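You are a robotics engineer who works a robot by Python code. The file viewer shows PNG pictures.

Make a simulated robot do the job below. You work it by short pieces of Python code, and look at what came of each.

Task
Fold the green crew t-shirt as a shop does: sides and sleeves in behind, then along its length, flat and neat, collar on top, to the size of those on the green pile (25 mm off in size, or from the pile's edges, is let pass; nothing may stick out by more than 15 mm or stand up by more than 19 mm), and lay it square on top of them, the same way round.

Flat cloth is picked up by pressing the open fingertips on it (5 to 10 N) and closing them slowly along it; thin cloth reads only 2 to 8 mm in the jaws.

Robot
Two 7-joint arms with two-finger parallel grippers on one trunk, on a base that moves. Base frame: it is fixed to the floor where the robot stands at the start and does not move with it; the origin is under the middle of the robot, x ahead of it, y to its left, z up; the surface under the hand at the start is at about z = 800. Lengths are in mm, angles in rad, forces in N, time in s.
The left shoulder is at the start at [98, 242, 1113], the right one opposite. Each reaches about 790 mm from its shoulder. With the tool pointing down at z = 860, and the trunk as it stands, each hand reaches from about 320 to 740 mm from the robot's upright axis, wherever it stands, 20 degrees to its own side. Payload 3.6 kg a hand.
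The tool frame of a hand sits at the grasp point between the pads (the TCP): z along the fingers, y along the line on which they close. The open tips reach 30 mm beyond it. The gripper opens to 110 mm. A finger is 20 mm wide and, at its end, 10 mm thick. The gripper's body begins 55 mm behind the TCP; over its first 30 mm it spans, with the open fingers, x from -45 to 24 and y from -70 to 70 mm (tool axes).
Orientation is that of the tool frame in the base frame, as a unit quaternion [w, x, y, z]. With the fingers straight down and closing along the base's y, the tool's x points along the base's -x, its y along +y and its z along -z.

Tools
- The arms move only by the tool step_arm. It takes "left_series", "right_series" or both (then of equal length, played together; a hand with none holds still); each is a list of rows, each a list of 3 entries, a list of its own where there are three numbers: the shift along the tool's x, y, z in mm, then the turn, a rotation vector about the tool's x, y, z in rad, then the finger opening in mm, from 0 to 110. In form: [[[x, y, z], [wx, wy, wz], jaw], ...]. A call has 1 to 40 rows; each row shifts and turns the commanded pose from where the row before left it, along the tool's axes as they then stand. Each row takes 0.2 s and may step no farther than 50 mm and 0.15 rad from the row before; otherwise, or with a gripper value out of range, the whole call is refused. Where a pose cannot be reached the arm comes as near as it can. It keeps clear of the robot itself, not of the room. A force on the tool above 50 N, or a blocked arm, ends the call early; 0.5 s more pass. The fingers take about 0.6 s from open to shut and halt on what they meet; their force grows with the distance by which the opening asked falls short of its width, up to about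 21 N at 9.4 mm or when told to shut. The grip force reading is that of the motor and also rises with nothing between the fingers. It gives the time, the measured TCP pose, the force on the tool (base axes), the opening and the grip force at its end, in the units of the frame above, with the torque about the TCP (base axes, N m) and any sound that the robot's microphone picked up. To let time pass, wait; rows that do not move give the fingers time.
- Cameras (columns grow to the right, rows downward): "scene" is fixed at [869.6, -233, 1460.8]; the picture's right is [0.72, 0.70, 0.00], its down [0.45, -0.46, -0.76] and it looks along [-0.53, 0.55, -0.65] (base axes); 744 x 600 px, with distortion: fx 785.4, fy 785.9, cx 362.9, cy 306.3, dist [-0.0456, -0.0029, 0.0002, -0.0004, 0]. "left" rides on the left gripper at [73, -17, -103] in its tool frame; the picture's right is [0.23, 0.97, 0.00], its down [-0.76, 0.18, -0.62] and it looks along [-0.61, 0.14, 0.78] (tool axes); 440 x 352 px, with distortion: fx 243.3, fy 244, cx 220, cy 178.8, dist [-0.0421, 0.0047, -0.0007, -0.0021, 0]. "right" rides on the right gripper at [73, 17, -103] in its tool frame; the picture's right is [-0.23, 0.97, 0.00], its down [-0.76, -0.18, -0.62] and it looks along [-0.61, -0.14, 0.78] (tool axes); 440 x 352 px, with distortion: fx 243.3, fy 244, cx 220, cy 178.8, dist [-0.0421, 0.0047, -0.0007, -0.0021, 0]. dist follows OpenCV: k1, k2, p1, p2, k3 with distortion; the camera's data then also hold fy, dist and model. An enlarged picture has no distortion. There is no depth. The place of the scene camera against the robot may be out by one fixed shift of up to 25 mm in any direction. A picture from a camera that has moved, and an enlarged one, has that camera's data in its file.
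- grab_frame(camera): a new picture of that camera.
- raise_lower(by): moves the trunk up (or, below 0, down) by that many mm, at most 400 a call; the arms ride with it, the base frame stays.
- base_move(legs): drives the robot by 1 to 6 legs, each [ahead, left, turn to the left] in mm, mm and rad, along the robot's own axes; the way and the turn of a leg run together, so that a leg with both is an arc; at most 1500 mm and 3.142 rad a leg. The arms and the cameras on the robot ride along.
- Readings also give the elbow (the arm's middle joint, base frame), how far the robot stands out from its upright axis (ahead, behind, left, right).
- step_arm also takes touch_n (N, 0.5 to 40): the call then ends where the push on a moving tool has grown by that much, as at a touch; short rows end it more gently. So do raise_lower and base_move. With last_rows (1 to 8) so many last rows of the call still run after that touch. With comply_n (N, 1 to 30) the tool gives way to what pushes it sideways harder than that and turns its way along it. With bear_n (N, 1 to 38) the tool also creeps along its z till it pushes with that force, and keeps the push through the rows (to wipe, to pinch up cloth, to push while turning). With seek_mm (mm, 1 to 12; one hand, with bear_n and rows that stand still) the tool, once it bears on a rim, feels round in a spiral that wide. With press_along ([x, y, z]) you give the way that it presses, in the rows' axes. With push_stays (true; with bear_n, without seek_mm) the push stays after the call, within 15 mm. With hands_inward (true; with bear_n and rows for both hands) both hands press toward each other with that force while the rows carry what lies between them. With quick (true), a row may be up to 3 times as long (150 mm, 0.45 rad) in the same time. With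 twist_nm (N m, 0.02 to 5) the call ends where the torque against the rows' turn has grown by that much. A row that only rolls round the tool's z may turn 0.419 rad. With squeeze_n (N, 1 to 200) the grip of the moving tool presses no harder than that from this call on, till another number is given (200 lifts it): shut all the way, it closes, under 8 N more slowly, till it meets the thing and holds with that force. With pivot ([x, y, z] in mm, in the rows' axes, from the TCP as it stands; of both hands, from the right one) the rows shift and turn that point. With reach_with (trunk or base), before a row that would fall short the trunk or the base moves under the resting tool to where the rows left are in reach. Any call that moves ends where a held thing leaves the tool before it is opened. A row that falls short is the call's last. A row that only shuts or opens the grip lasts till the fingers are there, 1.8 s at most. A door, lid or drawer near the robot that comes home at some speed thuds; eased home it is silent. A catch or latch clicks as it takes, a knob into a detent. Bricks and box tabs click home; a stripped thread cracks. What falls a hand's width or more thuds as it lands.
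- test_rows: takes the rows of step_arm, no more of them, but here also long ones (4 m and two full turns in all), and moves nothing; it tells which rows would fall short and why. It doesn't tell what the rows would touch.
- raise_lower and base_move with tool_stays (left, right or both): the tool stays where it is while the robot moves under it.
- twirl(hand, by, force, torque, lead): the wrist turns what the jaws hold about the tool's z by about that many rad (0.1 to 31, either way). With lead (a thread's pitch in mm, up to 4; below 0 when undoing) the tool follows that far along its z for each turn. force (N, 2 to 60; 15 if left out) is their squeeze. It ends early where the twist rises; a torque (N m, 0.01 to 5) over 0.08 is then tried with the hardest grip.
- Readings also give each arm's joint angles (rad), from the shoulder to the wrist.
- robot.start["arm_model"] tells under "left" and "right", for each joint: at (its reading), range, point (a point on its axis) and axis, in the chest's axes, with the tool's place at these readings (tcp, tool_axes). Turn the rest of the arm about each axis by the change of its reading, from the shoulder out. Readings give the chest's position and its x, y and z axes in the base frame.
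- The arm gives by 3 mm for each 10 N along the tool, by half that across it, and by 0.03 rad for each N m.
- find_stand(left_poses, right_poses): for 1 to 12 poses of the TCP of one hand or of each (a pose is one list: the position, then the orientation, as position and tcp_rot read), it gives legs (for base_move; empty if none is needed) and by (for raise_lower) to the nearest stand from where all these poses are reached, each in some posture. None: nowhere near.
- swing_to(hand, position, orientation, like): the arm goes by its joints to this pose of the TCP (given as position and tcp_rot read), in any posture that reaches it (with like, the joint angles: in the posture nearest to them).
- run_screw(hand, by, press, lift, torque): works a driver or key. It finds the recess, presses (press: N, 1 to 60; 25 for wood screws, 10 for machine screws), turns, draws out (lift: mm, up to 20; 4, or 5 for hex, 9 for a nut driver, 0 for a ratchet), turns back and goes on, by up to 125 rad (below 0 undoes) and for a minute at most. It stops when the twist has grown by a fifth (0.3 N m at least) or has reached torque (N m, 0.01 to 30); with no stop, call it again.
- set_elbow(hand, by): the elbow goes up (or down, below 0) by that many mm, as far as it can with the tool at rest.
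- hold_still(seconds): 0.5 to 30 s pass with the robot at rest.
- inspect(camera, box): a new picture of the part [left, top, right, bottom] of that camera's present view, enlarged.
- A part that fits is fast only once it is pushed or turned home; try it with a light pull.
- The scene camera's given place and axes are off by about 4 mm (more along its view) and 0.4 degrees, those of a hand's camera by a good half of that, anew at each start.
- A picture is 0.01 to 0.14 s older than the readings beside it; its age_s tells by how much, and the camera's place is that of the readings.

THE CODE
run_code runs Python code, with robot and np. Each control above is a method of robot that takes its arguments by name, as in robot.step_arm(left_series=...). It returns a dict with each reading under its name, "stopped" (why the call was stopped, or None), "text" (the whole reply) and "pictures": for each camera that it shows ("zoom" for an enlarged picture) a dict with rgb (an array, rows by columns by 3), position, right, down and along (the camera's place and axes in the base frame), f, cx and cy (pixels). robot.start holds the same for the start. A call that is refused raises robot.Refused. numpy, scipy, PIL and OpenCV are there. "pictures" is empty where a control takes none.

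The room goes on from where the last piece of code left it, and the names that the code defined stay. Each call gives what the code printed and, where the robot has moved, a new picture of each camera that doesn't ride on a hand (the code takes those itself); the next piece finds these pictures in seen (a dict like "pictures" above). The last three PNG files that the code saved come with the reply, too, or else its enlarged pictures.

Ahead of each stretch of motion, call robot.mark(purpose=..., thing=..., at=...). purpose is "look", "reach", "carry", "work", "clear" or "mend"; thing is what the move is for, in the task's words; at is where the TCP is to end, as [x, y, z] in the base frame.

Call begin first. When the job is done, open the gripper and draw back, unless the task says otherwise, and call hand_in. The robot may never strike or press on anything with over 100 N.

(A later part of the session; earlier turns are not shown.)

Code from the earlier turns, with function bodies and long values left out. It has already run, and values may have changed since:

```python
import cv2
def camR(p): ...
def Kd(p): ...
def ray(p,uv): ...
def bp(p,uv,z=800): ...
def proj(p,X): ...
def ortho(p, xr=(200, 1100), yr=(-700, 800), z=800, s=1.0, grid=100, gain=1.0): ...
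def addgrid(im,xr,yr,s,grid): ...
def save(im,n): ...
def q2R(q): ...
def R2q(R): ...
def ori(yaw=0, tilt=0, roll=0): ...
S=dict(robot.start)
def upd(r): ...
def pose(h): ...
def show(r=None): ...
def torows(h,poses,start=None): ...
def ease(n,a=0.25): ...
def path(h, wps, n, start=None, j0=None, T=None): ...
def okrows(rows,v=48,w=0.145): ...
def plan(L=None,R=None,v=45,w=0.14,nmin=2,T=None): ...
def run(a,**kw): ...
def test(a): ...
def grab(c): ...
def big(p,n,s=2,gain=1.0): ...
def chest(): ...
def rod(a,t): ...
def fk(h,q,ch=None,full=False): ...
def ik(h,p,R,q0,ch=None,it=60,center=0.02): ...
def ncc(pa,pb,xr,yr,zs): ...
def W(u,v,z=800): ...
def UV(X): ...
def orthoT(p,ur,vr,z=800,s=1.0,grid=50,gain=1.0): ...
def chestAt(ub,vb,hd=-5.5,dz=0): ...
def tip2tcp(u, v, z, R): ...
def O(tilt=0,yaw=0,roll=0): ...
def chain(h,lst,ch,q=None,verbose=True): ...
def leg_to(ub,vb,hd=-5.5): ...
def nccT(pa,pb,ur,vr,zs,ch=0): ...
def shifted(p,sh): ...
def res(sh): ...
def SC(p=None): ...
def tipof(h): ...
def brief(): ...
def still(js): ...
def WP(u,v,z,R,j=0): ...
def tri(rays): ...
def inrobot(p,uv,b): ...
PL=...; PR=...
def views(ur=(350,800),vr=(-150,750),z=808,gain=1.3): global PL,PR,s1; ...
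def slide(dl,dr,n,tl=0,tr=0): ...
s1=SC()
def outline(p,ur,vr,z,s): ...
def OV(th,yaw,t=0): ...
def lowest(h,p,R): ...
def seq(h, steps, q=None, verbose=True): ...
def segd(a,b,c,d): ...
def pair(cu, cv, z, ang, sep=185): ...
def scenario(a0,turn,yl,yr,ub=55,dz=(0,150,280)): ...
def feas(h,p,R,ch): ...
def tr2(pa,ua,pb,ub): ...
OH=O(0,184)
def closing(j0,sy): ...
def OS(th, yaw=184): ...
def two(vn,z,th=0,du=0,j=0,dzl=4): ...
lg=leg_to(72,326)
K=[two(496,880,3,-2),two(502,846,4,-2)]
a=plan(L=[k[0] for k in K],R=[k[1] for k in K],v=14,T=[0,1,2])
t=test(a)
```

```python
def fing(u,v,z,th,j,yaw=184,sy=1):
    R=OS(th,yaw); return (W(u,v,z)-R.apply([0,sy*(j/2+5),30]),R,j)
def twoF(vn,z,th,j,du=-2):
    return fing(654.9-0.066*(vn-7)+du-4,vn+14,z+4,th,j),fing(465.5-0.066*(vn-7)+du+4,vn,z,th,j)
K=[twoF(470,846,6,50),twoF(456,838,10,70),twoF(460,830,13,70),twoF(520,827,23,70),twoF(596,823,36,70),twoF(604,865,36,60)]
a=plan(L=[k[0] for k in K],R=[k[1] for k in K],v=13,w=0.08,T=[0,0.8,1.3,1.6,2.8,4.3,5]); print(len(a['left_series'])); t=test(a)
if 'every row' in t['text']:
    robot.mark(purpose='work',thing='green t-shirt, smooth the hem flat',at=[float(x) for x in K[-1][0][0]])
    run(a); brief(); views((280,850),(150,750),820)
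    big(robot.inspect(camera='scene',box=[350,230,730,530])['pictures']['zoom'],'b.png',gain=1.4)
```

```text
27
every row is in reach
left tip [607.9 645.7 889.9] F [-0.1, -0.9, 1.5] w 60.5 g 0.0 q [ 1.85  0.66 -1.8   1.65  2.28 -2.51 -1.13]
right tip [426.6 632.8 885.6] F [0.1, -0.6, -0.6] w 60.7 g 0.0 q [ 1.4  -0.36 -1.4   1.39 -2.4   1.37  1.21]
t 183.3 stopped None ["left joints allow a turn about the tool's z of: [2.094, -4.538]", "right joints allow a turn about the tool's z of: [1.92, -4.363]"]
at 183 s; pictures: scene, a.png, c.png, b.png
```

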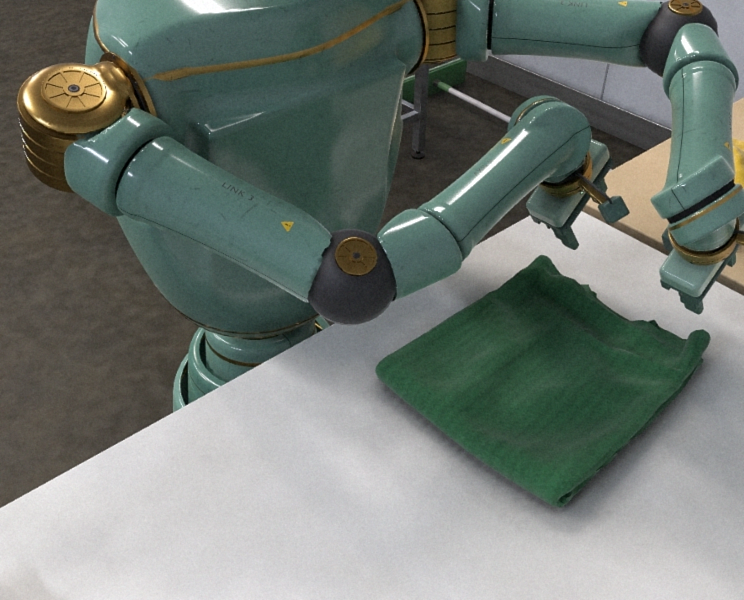

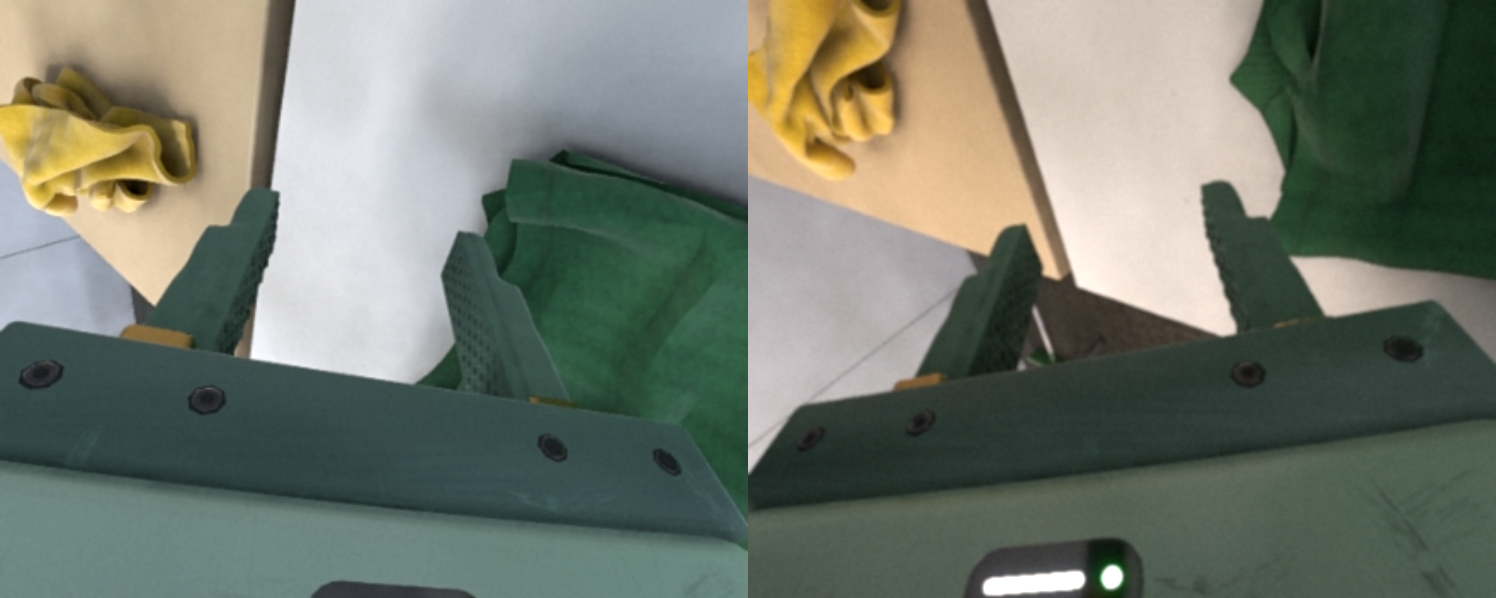

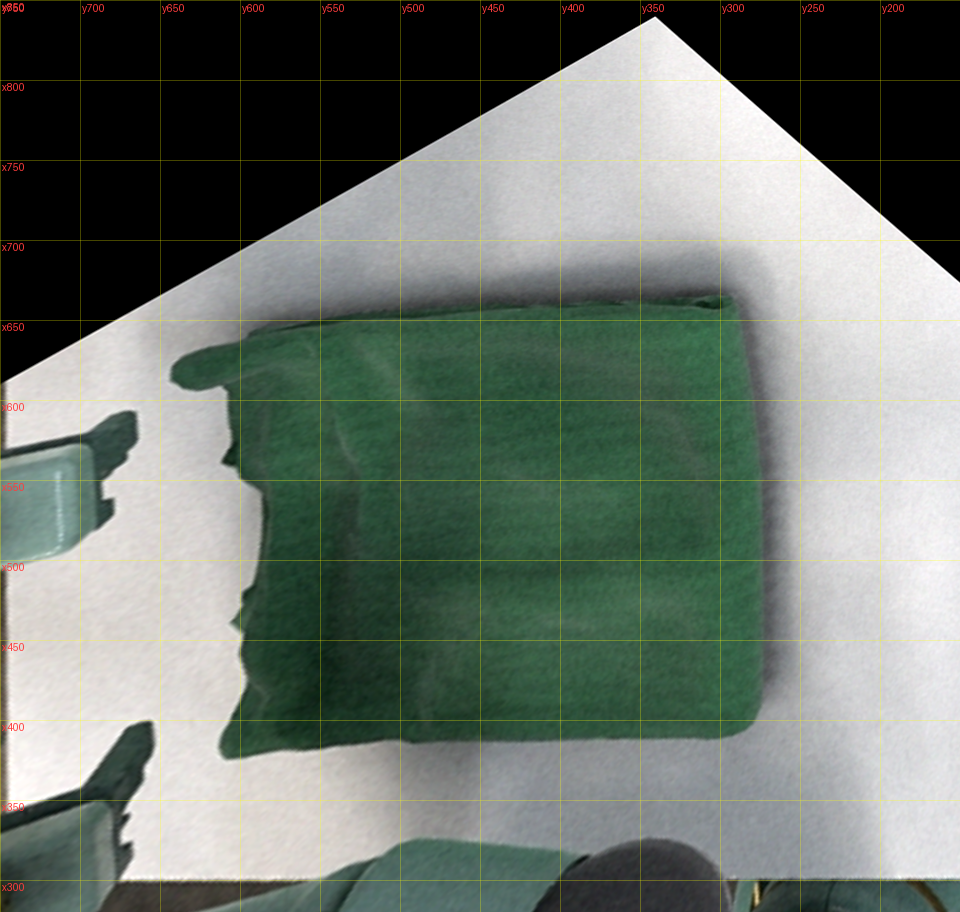

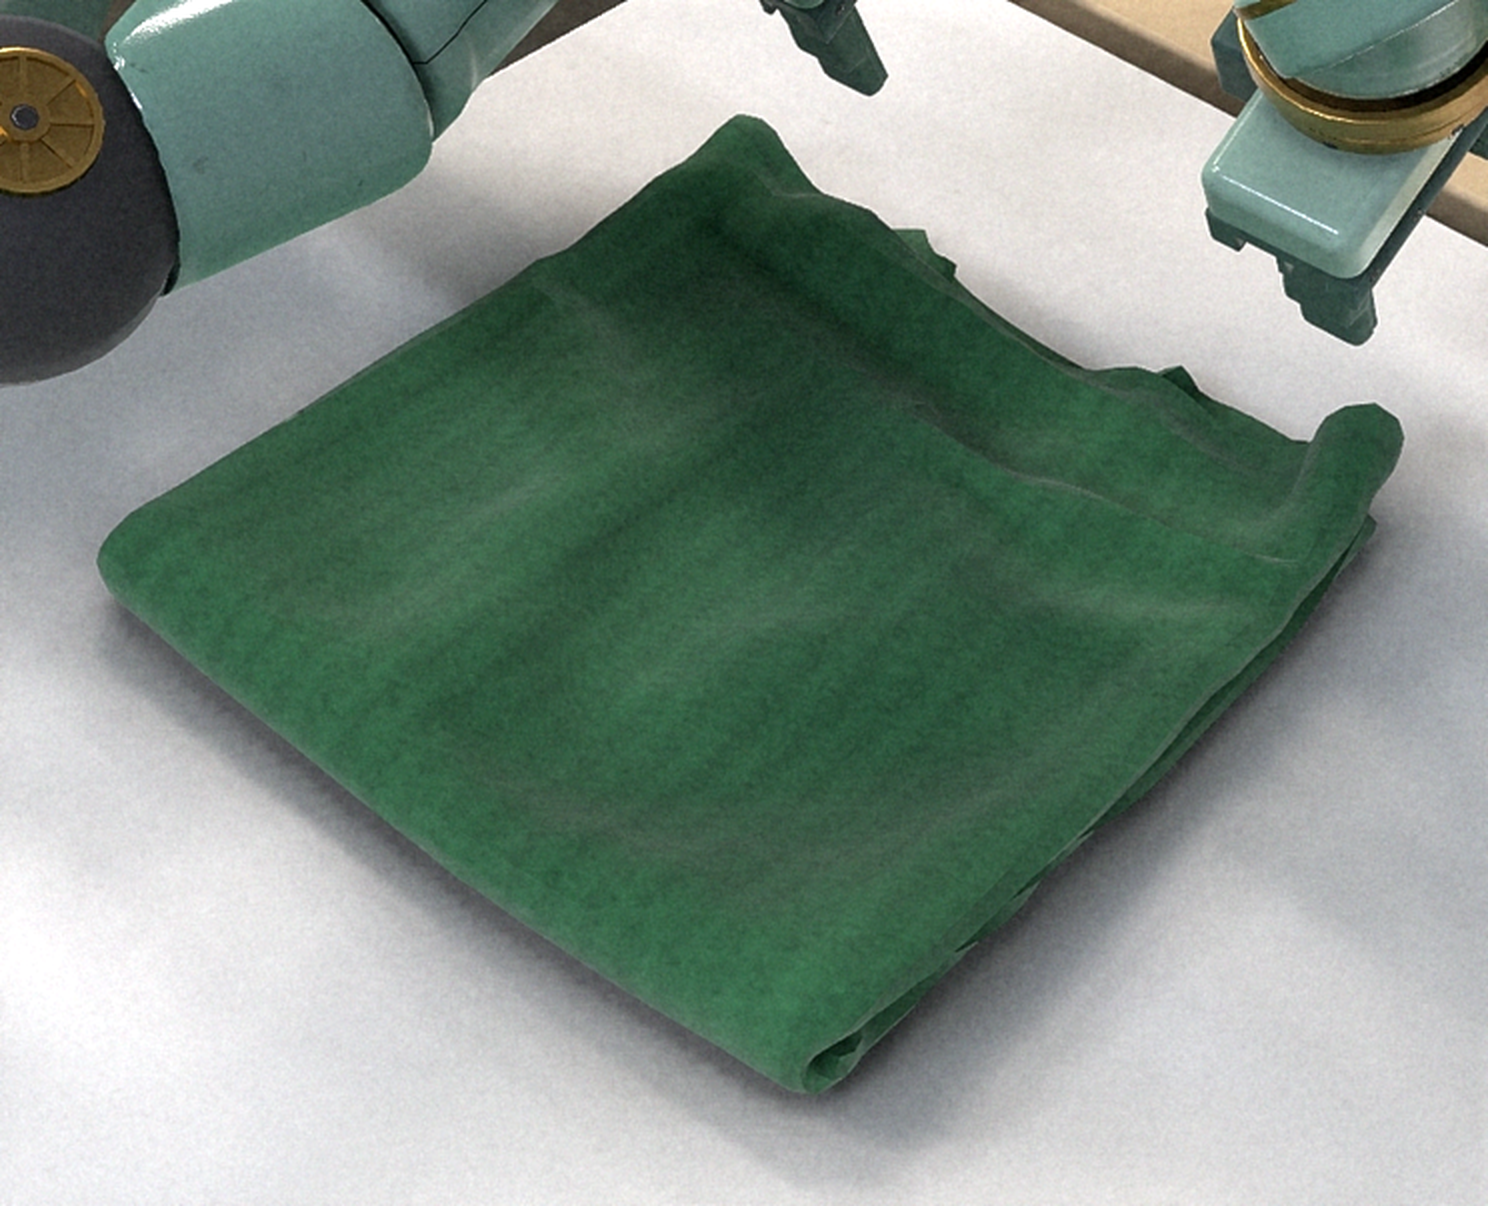

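```python
Zs=robot.inspect(camera='scene',box=[500,230,740,400])['pictures']['zoom']; Zs=SC(Zs)
Zl=robot.inspect(camera='left',box=[240,60,440,240])['pictures']['zoom']
Zr=robot.inspect(camera='right',box=[250,0,440,170])['pictures']['zoom']
big(Zs,'a.png',gain=1.4); save(np.clip(np.hstack([cv2.resize(p['rgb'],(880,704)) for p in (Zl,Zr)])*1.6,0,255).astype(np.uint8),'b.png')
print(Zl['rgb'].shape,Zr['rgb'].shape,Zs['rgb'].shape)
print('hem far corner',tr2(s1,(350+1372/1488*380,230+405/1206*308),PL,(511/1.7,190/1.7)))
print('shoulder far',tr2(s1,(350+1375/1488*380,226+520/1206*308),PL,(565/1.7,150/1.7)))
print('collar near',tr2(s1,(350+925/1488*380,226+230/1206*308),PR,((1230-748)/1.7,77/1.7)))
print(UV(PL['position']),UV(PR['position']))
save(np.hstack([orthoT(PL,(360,700),(480,680),820,3,gain=1.5),orthoT(PR,(360,700),(480,680),816,3,gain=1.8)]),'c.png')
```

```text
(351, 440, 3) (351, 440, 3) (603, 744, 3)
hem far corner (array([622.2, 622.3, 829.1]), 2.9)
shoulder far (array([638.5, 614.4, 801.8]), 4.4)
collar near (array([453.2, 626.2, 802.3]), 4.9)
[ 685.2  586.5 1005.8] [506.2 545.9 982.8]
at 183 s; pictures: a.png, b.png, c.png
```

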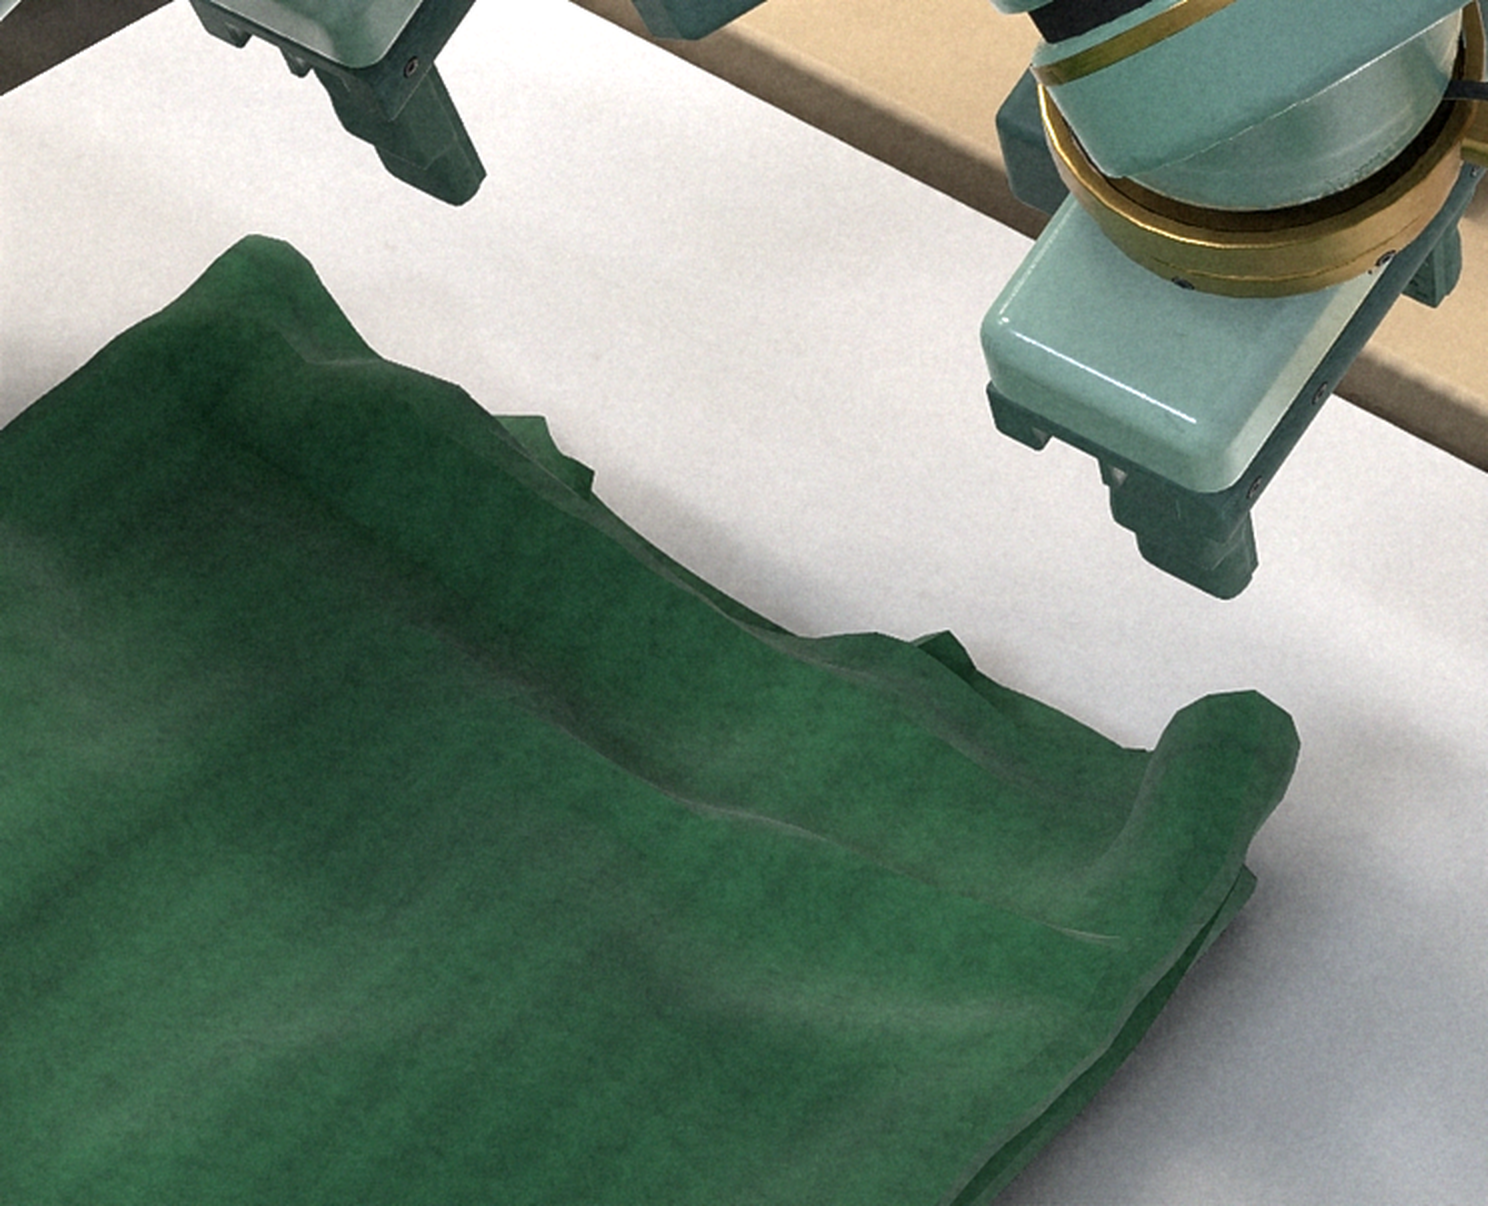

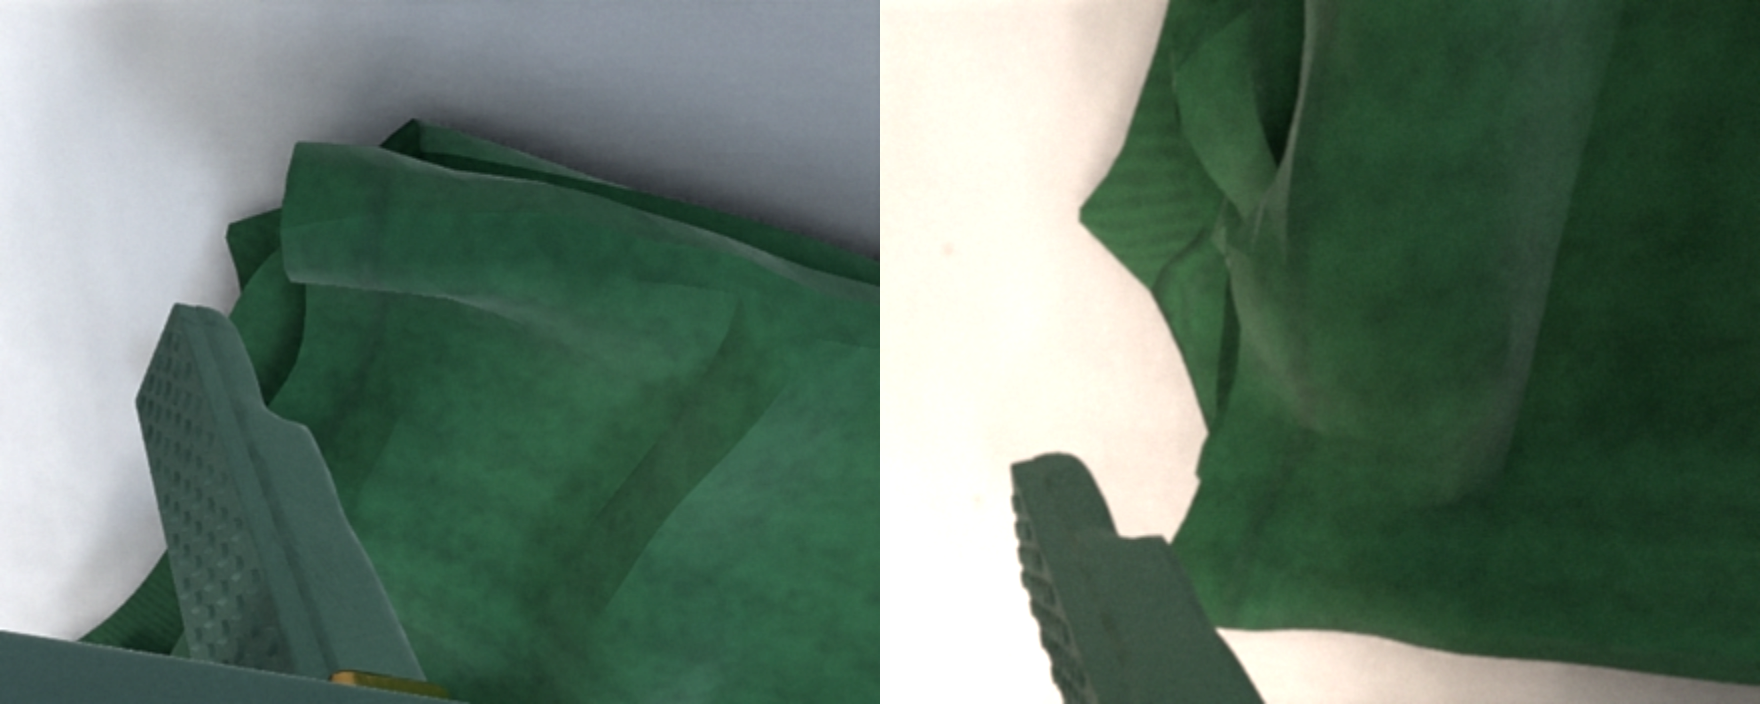

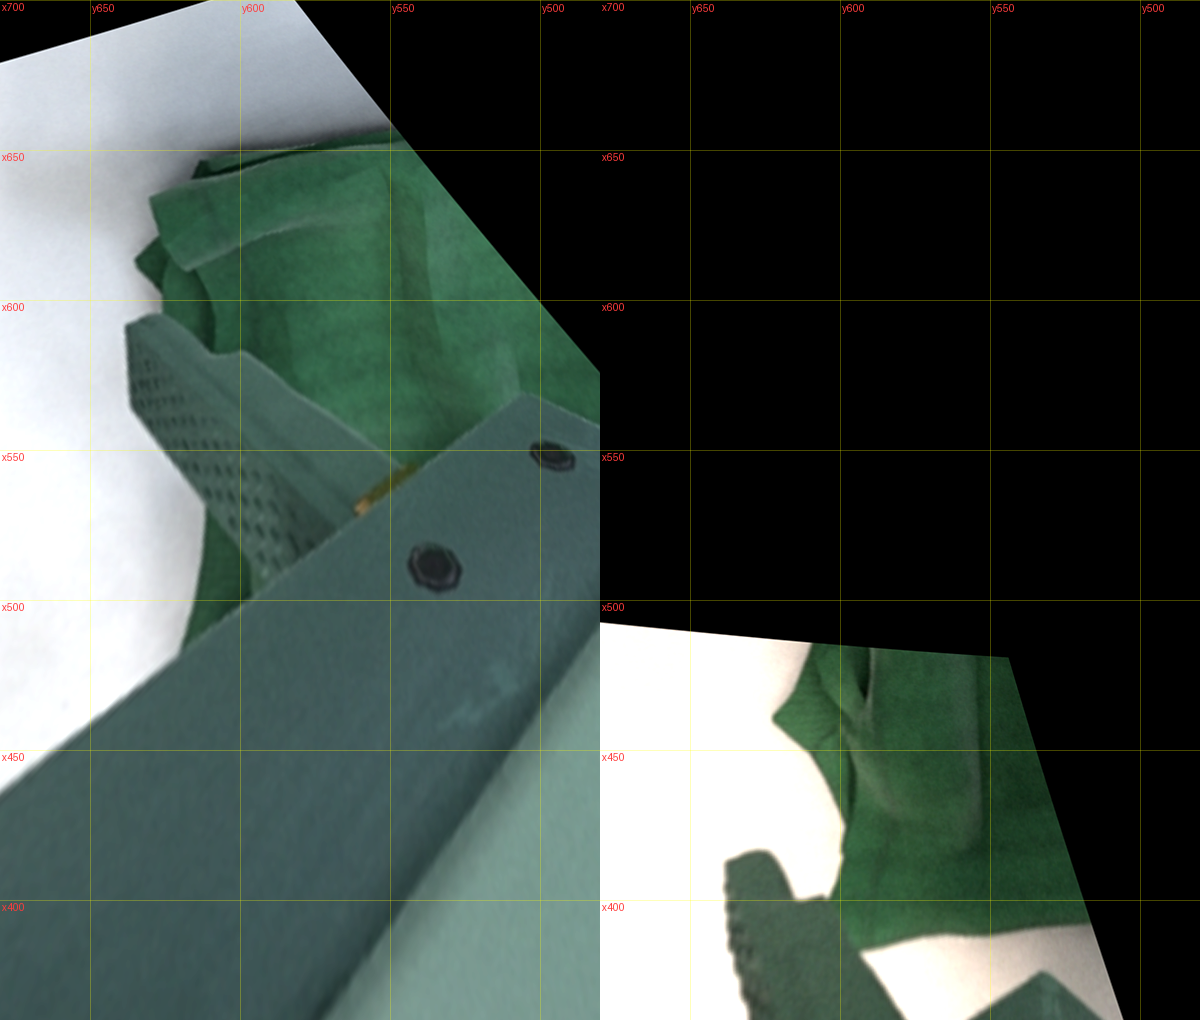

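```python
robot.mark(purpose='reach',thing='folded green t-shirt, collar end',at=[float(x) for x in W(612,565,840)])
lg=leg_to(70,395); print(lg)
r=upd(robot.base_move(legs=[lg],tool_stays='both')); print(UV(np.r_[S['robot x, y, heading'][:2],0]),S['robot x, y, heading'],S['stopped'])
L=[WP(611,590,885,OS(12),62),WP(612,565,858,OH,62)]
R_=[WP(427,577,881,OS(12),62),WP(428,552,854,OH,62)]
a=plan(L=L,R=R_,v=25,w=0.13,T=[0,2,3]); t=test(a)
if 'every row' in t['text']:
    run(a); brief(); views((280,850),(150,750),820)
    save(np.hstack([orthoT(PL,(360,700),(460,680),818,3,gain=1.5),orthoT(PR,(360,700),(460,680),814,3,gain=1.8)]),'c.png')
```

```text
[-3.0479059889010935, 71.31039133311168, 0.001006891140311883]
[ 70.7 392.8   0. ] [108.0, 384.2, -0.102] None
every row is in reach
left tip [612.  564.7 858.1] F [0.1, -0.1, 0.3] w 60.5 g 0.0 q [ 1.57  0.62 -1.37  1.66  2.08 -2.04 -1.37]
right tip [427.7 551.4 854.2] F [0.0, 0.0, 0.3] w 60.7 g 0.1 q [ 1.71 -0.27 -1.63  1.52 -2.24  1.86  1.13]
t 187.8 stopped None ["left joints allow a turn about the tool's z of: [1.92, -4.887]", "right joints allow a turn about the tool's z of: [2.269, -4.189]"]
at 188 s; pictures: scene, a.png, b.png, c.png
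```

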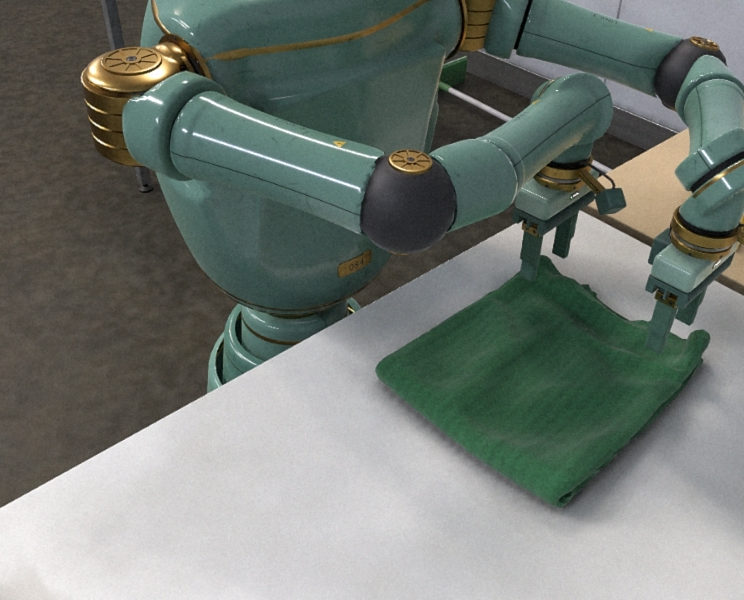

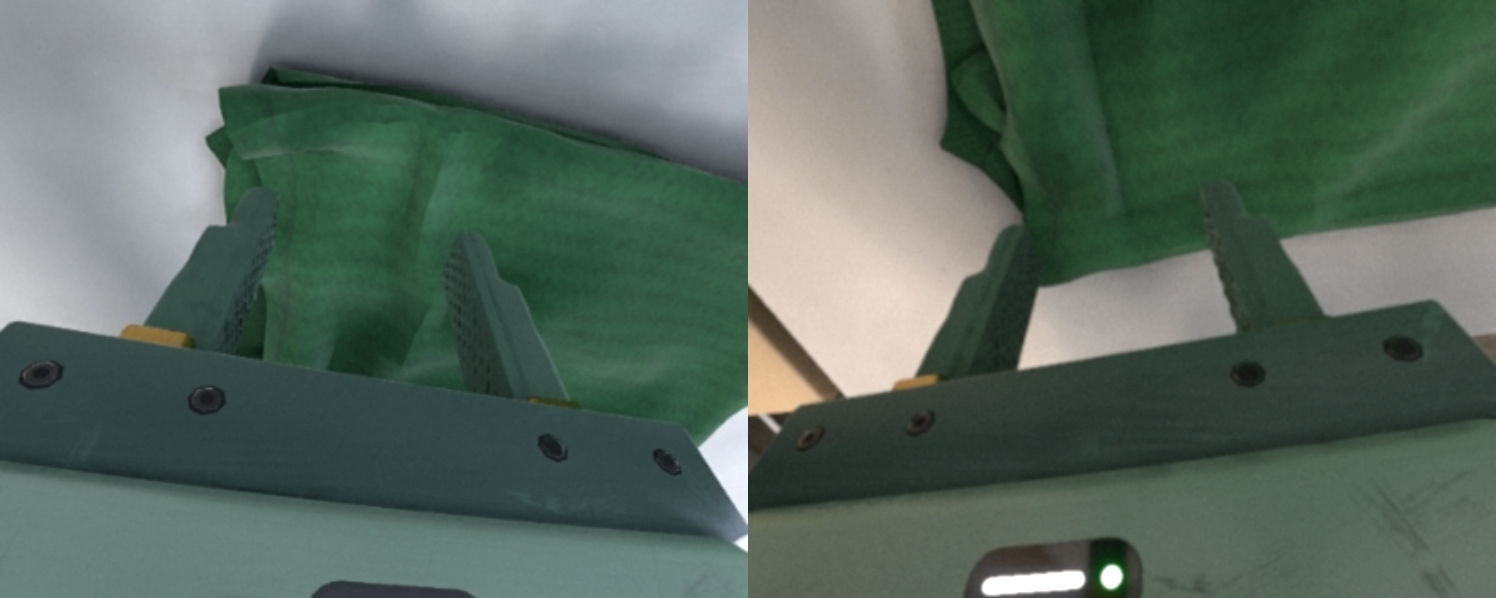

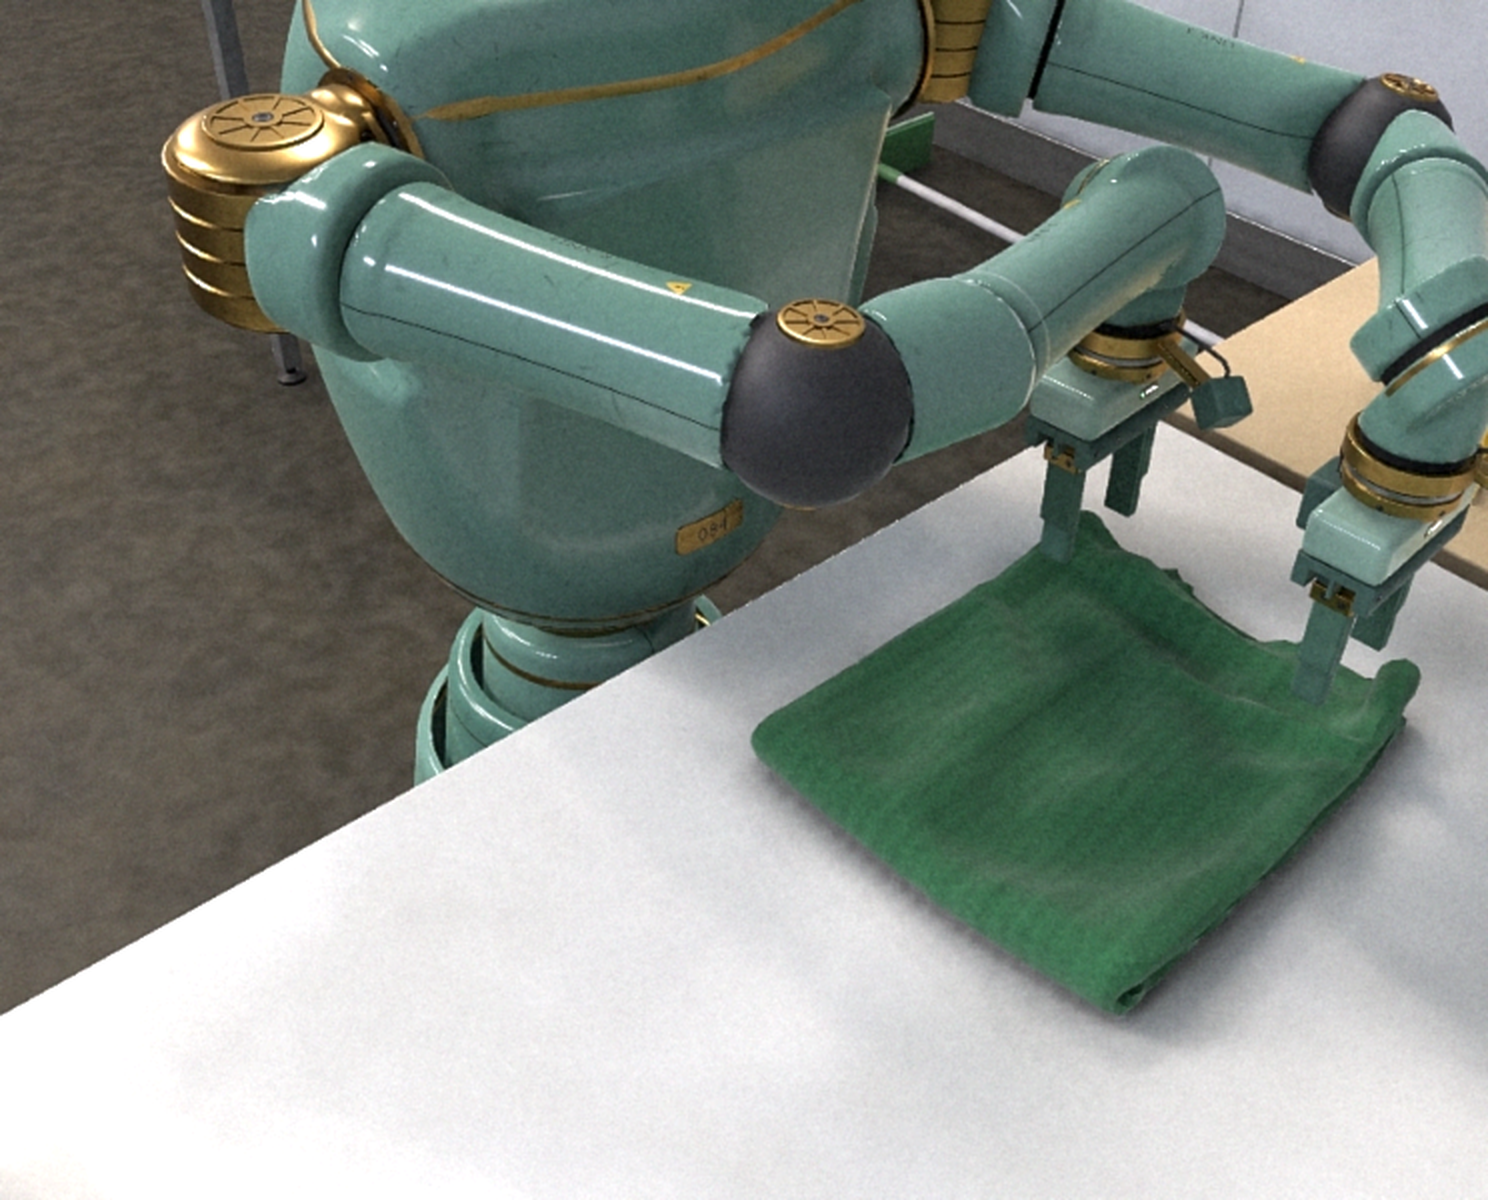

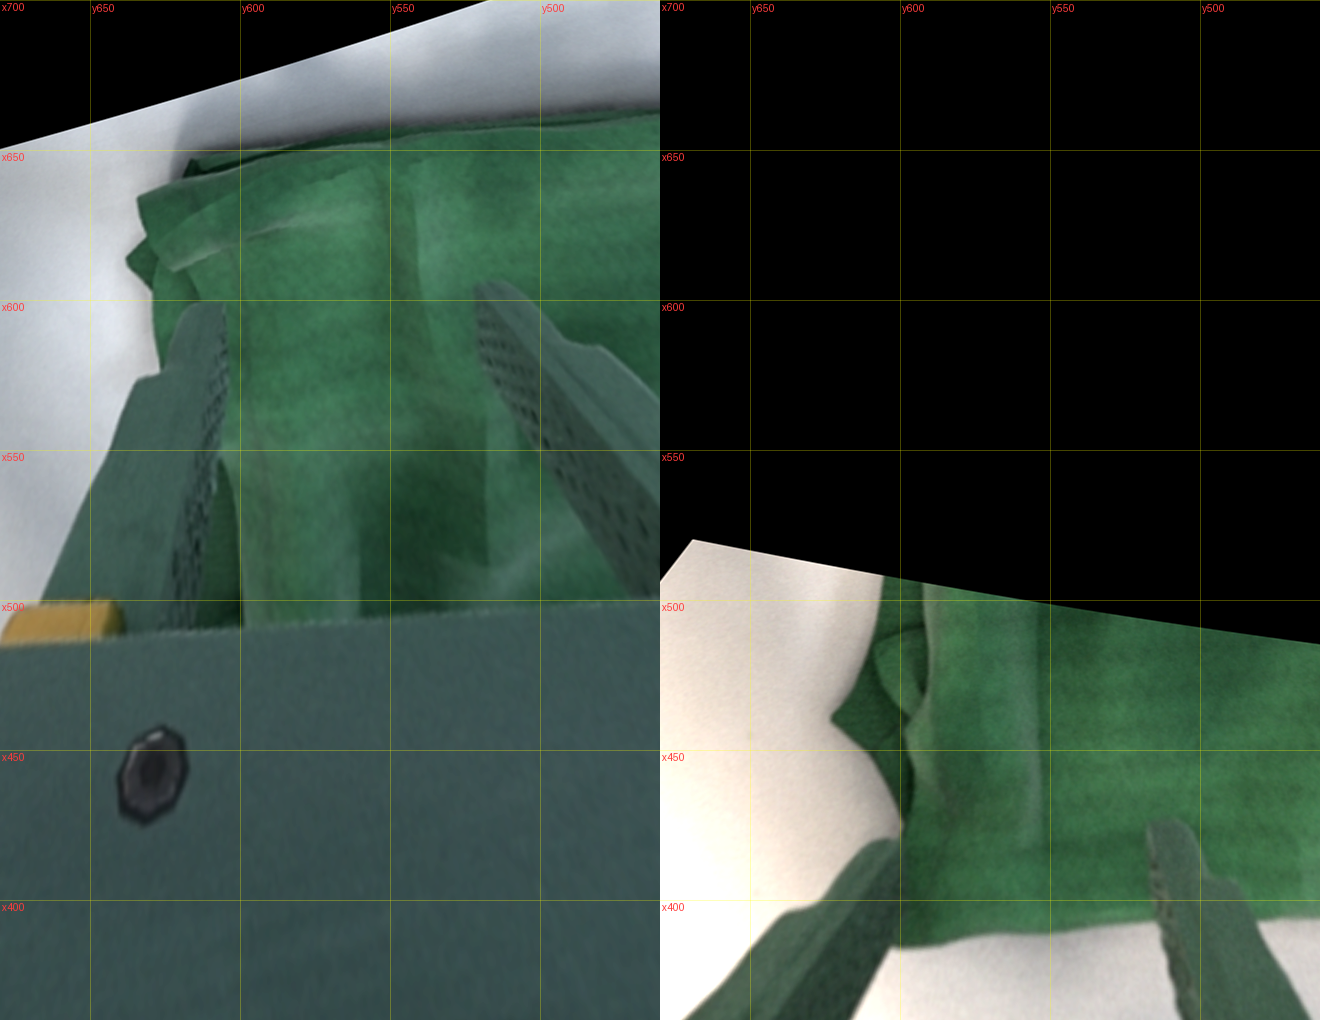

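```python
import inspect as _i
brief()
```

```text
left tip [612.  564.7 858.1] F [0.1, -0.1, 0.3] w 60.5 g 0.0 q [ 1.57  0.62 -1.37  1.66  2.08 -2.04 -1.37]
right tip [427.7 551.4 854.2] F [0.0, 0.0, 0.3] w 60.7 g 0.1 q [ 1.71 -0.27 -1.63  1.52 -2.24  1.86  1.13]
t 187.8 stopped None ["left joints allow a turn about the tool's z of: [1.92, -4.887]", "right joints allow a turn about the tool's z of: [2.269, -4.189]"]
at 188 s; pictures: none, as the robot has not moved
```

```python
views((330,730),(200,720),815)
```

```text
at 188 s; pictures: a.png, b.png, c.png
```

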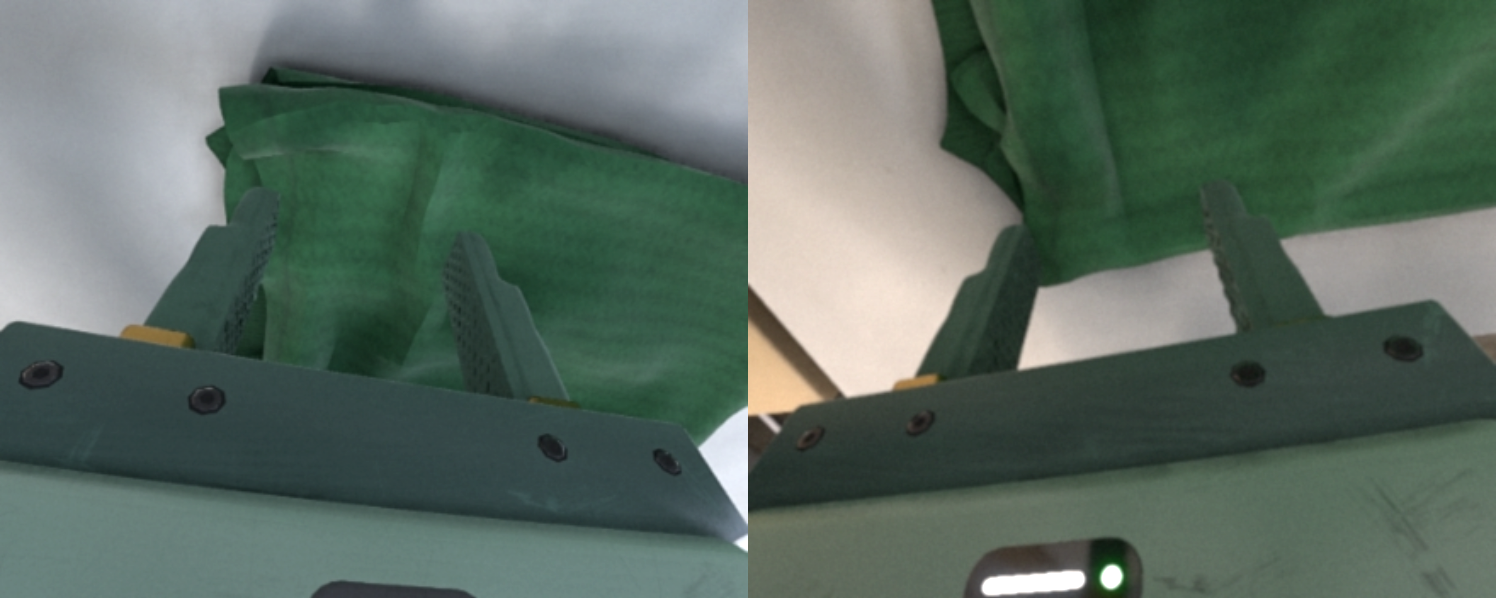

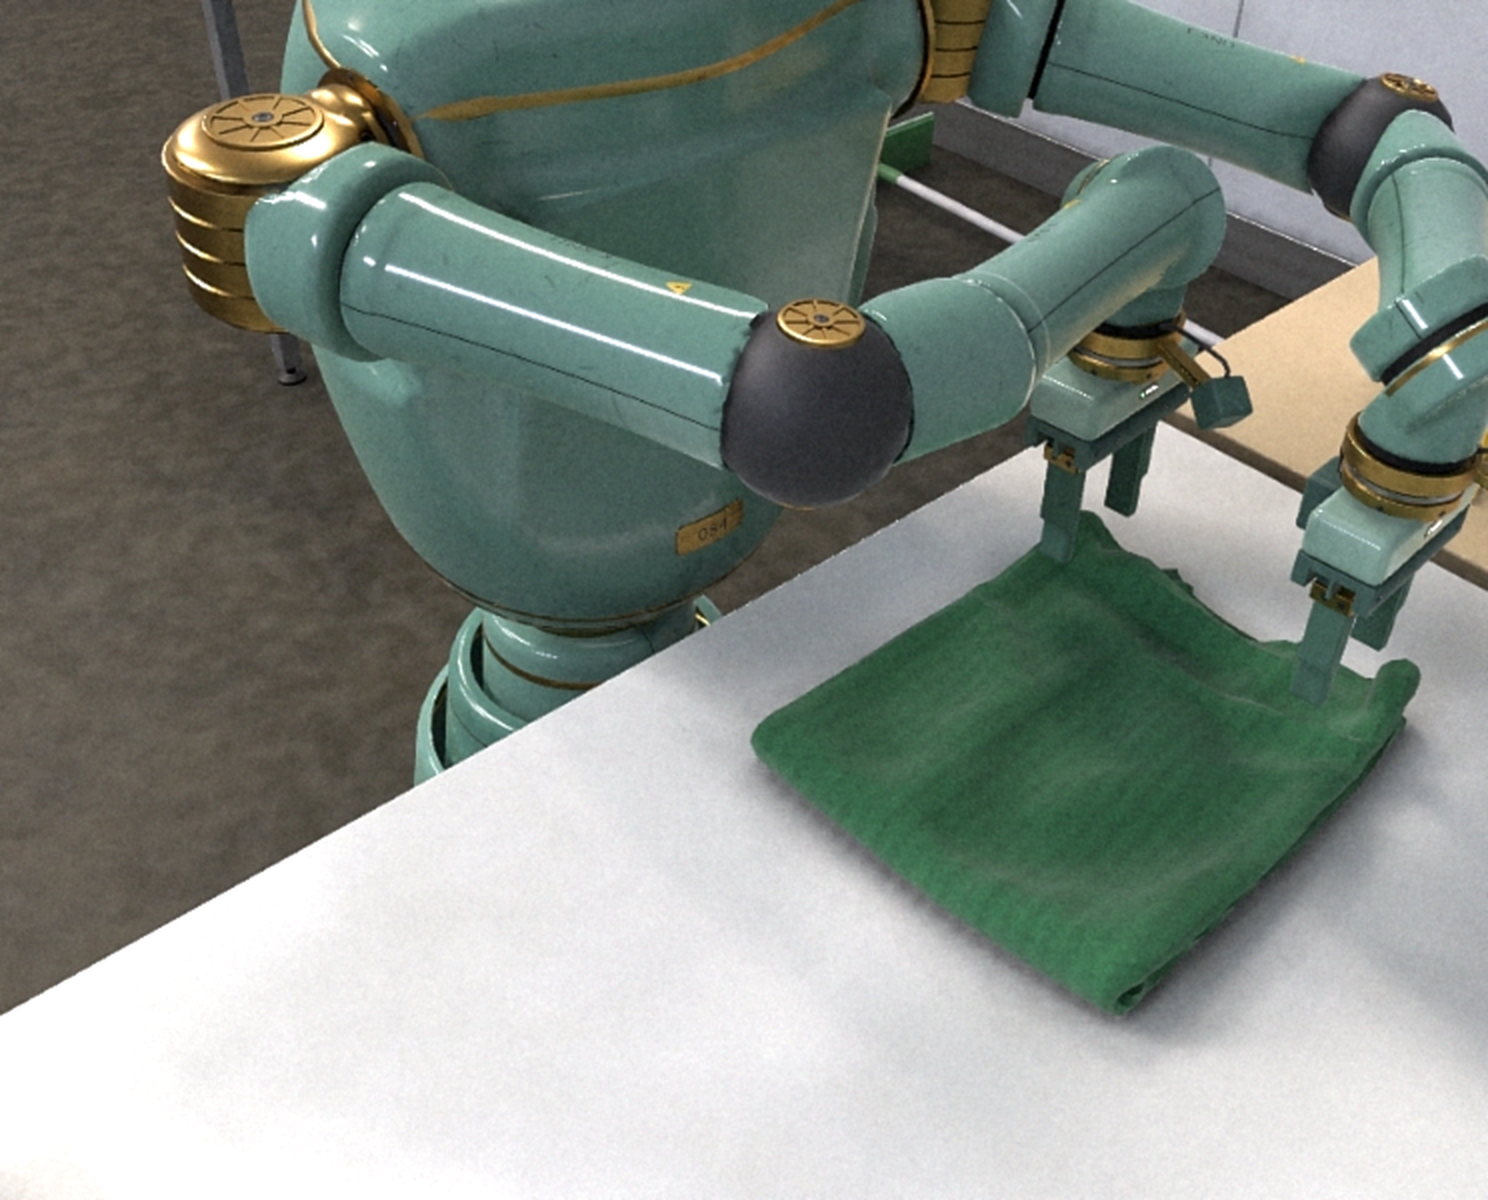

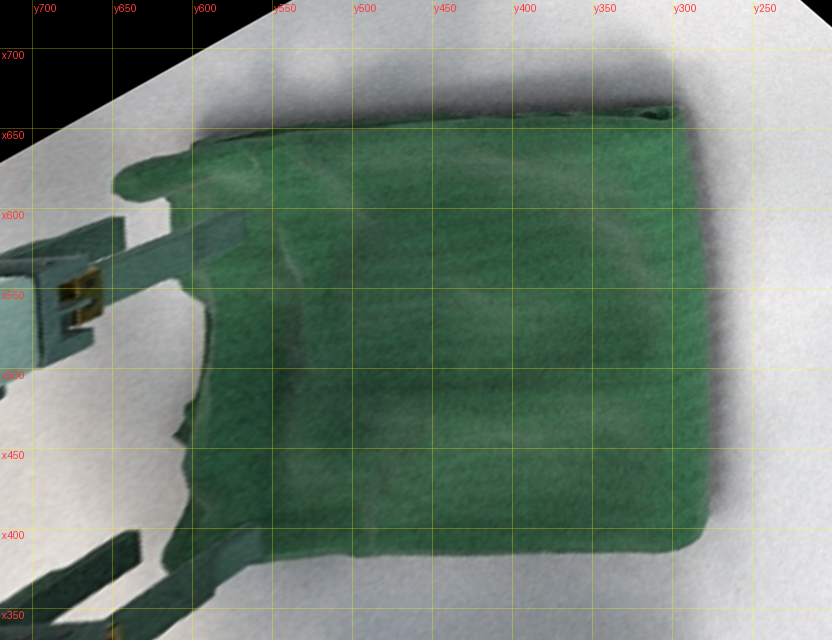

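```python
robot.mark(purpose='reach',thing='open end of the folded green t-shirt',at=[float(x) for x in W(612,564.7,840)])
a=plan(L=[WP(612,564.7,813,OH,62)],R=[WP(427.7,551.4,809,OH,62)],v=12)
run(a); brief()
run(dict(left_series=still([62]*8),right_series=still([62]*8)),bear_n=8); brief()
views((330,730),(200,720),815)
```

```text
left tip [611.6 564.1 814. ] F [0.5, 0.1, 1.2] w 60.5 g 0.0 q [ 1.47  0.61 -1.36  1.63  1.95 -1.96 -1.44]
right tip [427.7 551.7 809.5] F [0.1, 0.0, 1.1] w 60.7 g 0.1 q [ 1.63 -0.28 -1.7   1.48 -2.27  1.78  1.14]
t 189.3 stopped None ["left joints allow a turn about the tool's z of: [1.92, -4.887]", "right joints allow a turn about the tool's z of: [2.094, -4.189]"]
left tip [612.2 564.8 809. ] F [-0.4, 1.1, 7.8] w 60.2 g 0.2 q [ 1.45  0.61 -1.35  1.62  1.93 -1.94 -1.46]
right tip [427.6 552.1 804.7] F [0.4, -1.2, 6.6] w 60.7 g 0.0 q [ 1.62 -0.28 -1.7   1.47 -2.28  1.78  1.14]
t 191.2 stopped None ["left joints allow a turn about the tool's z of: [1.571, -4.887]", "right joints allow a turn about the tool's z of: [2.094, -4.189]"]
at 191 s; pictures: scene, a.png, b.png, c.png
```

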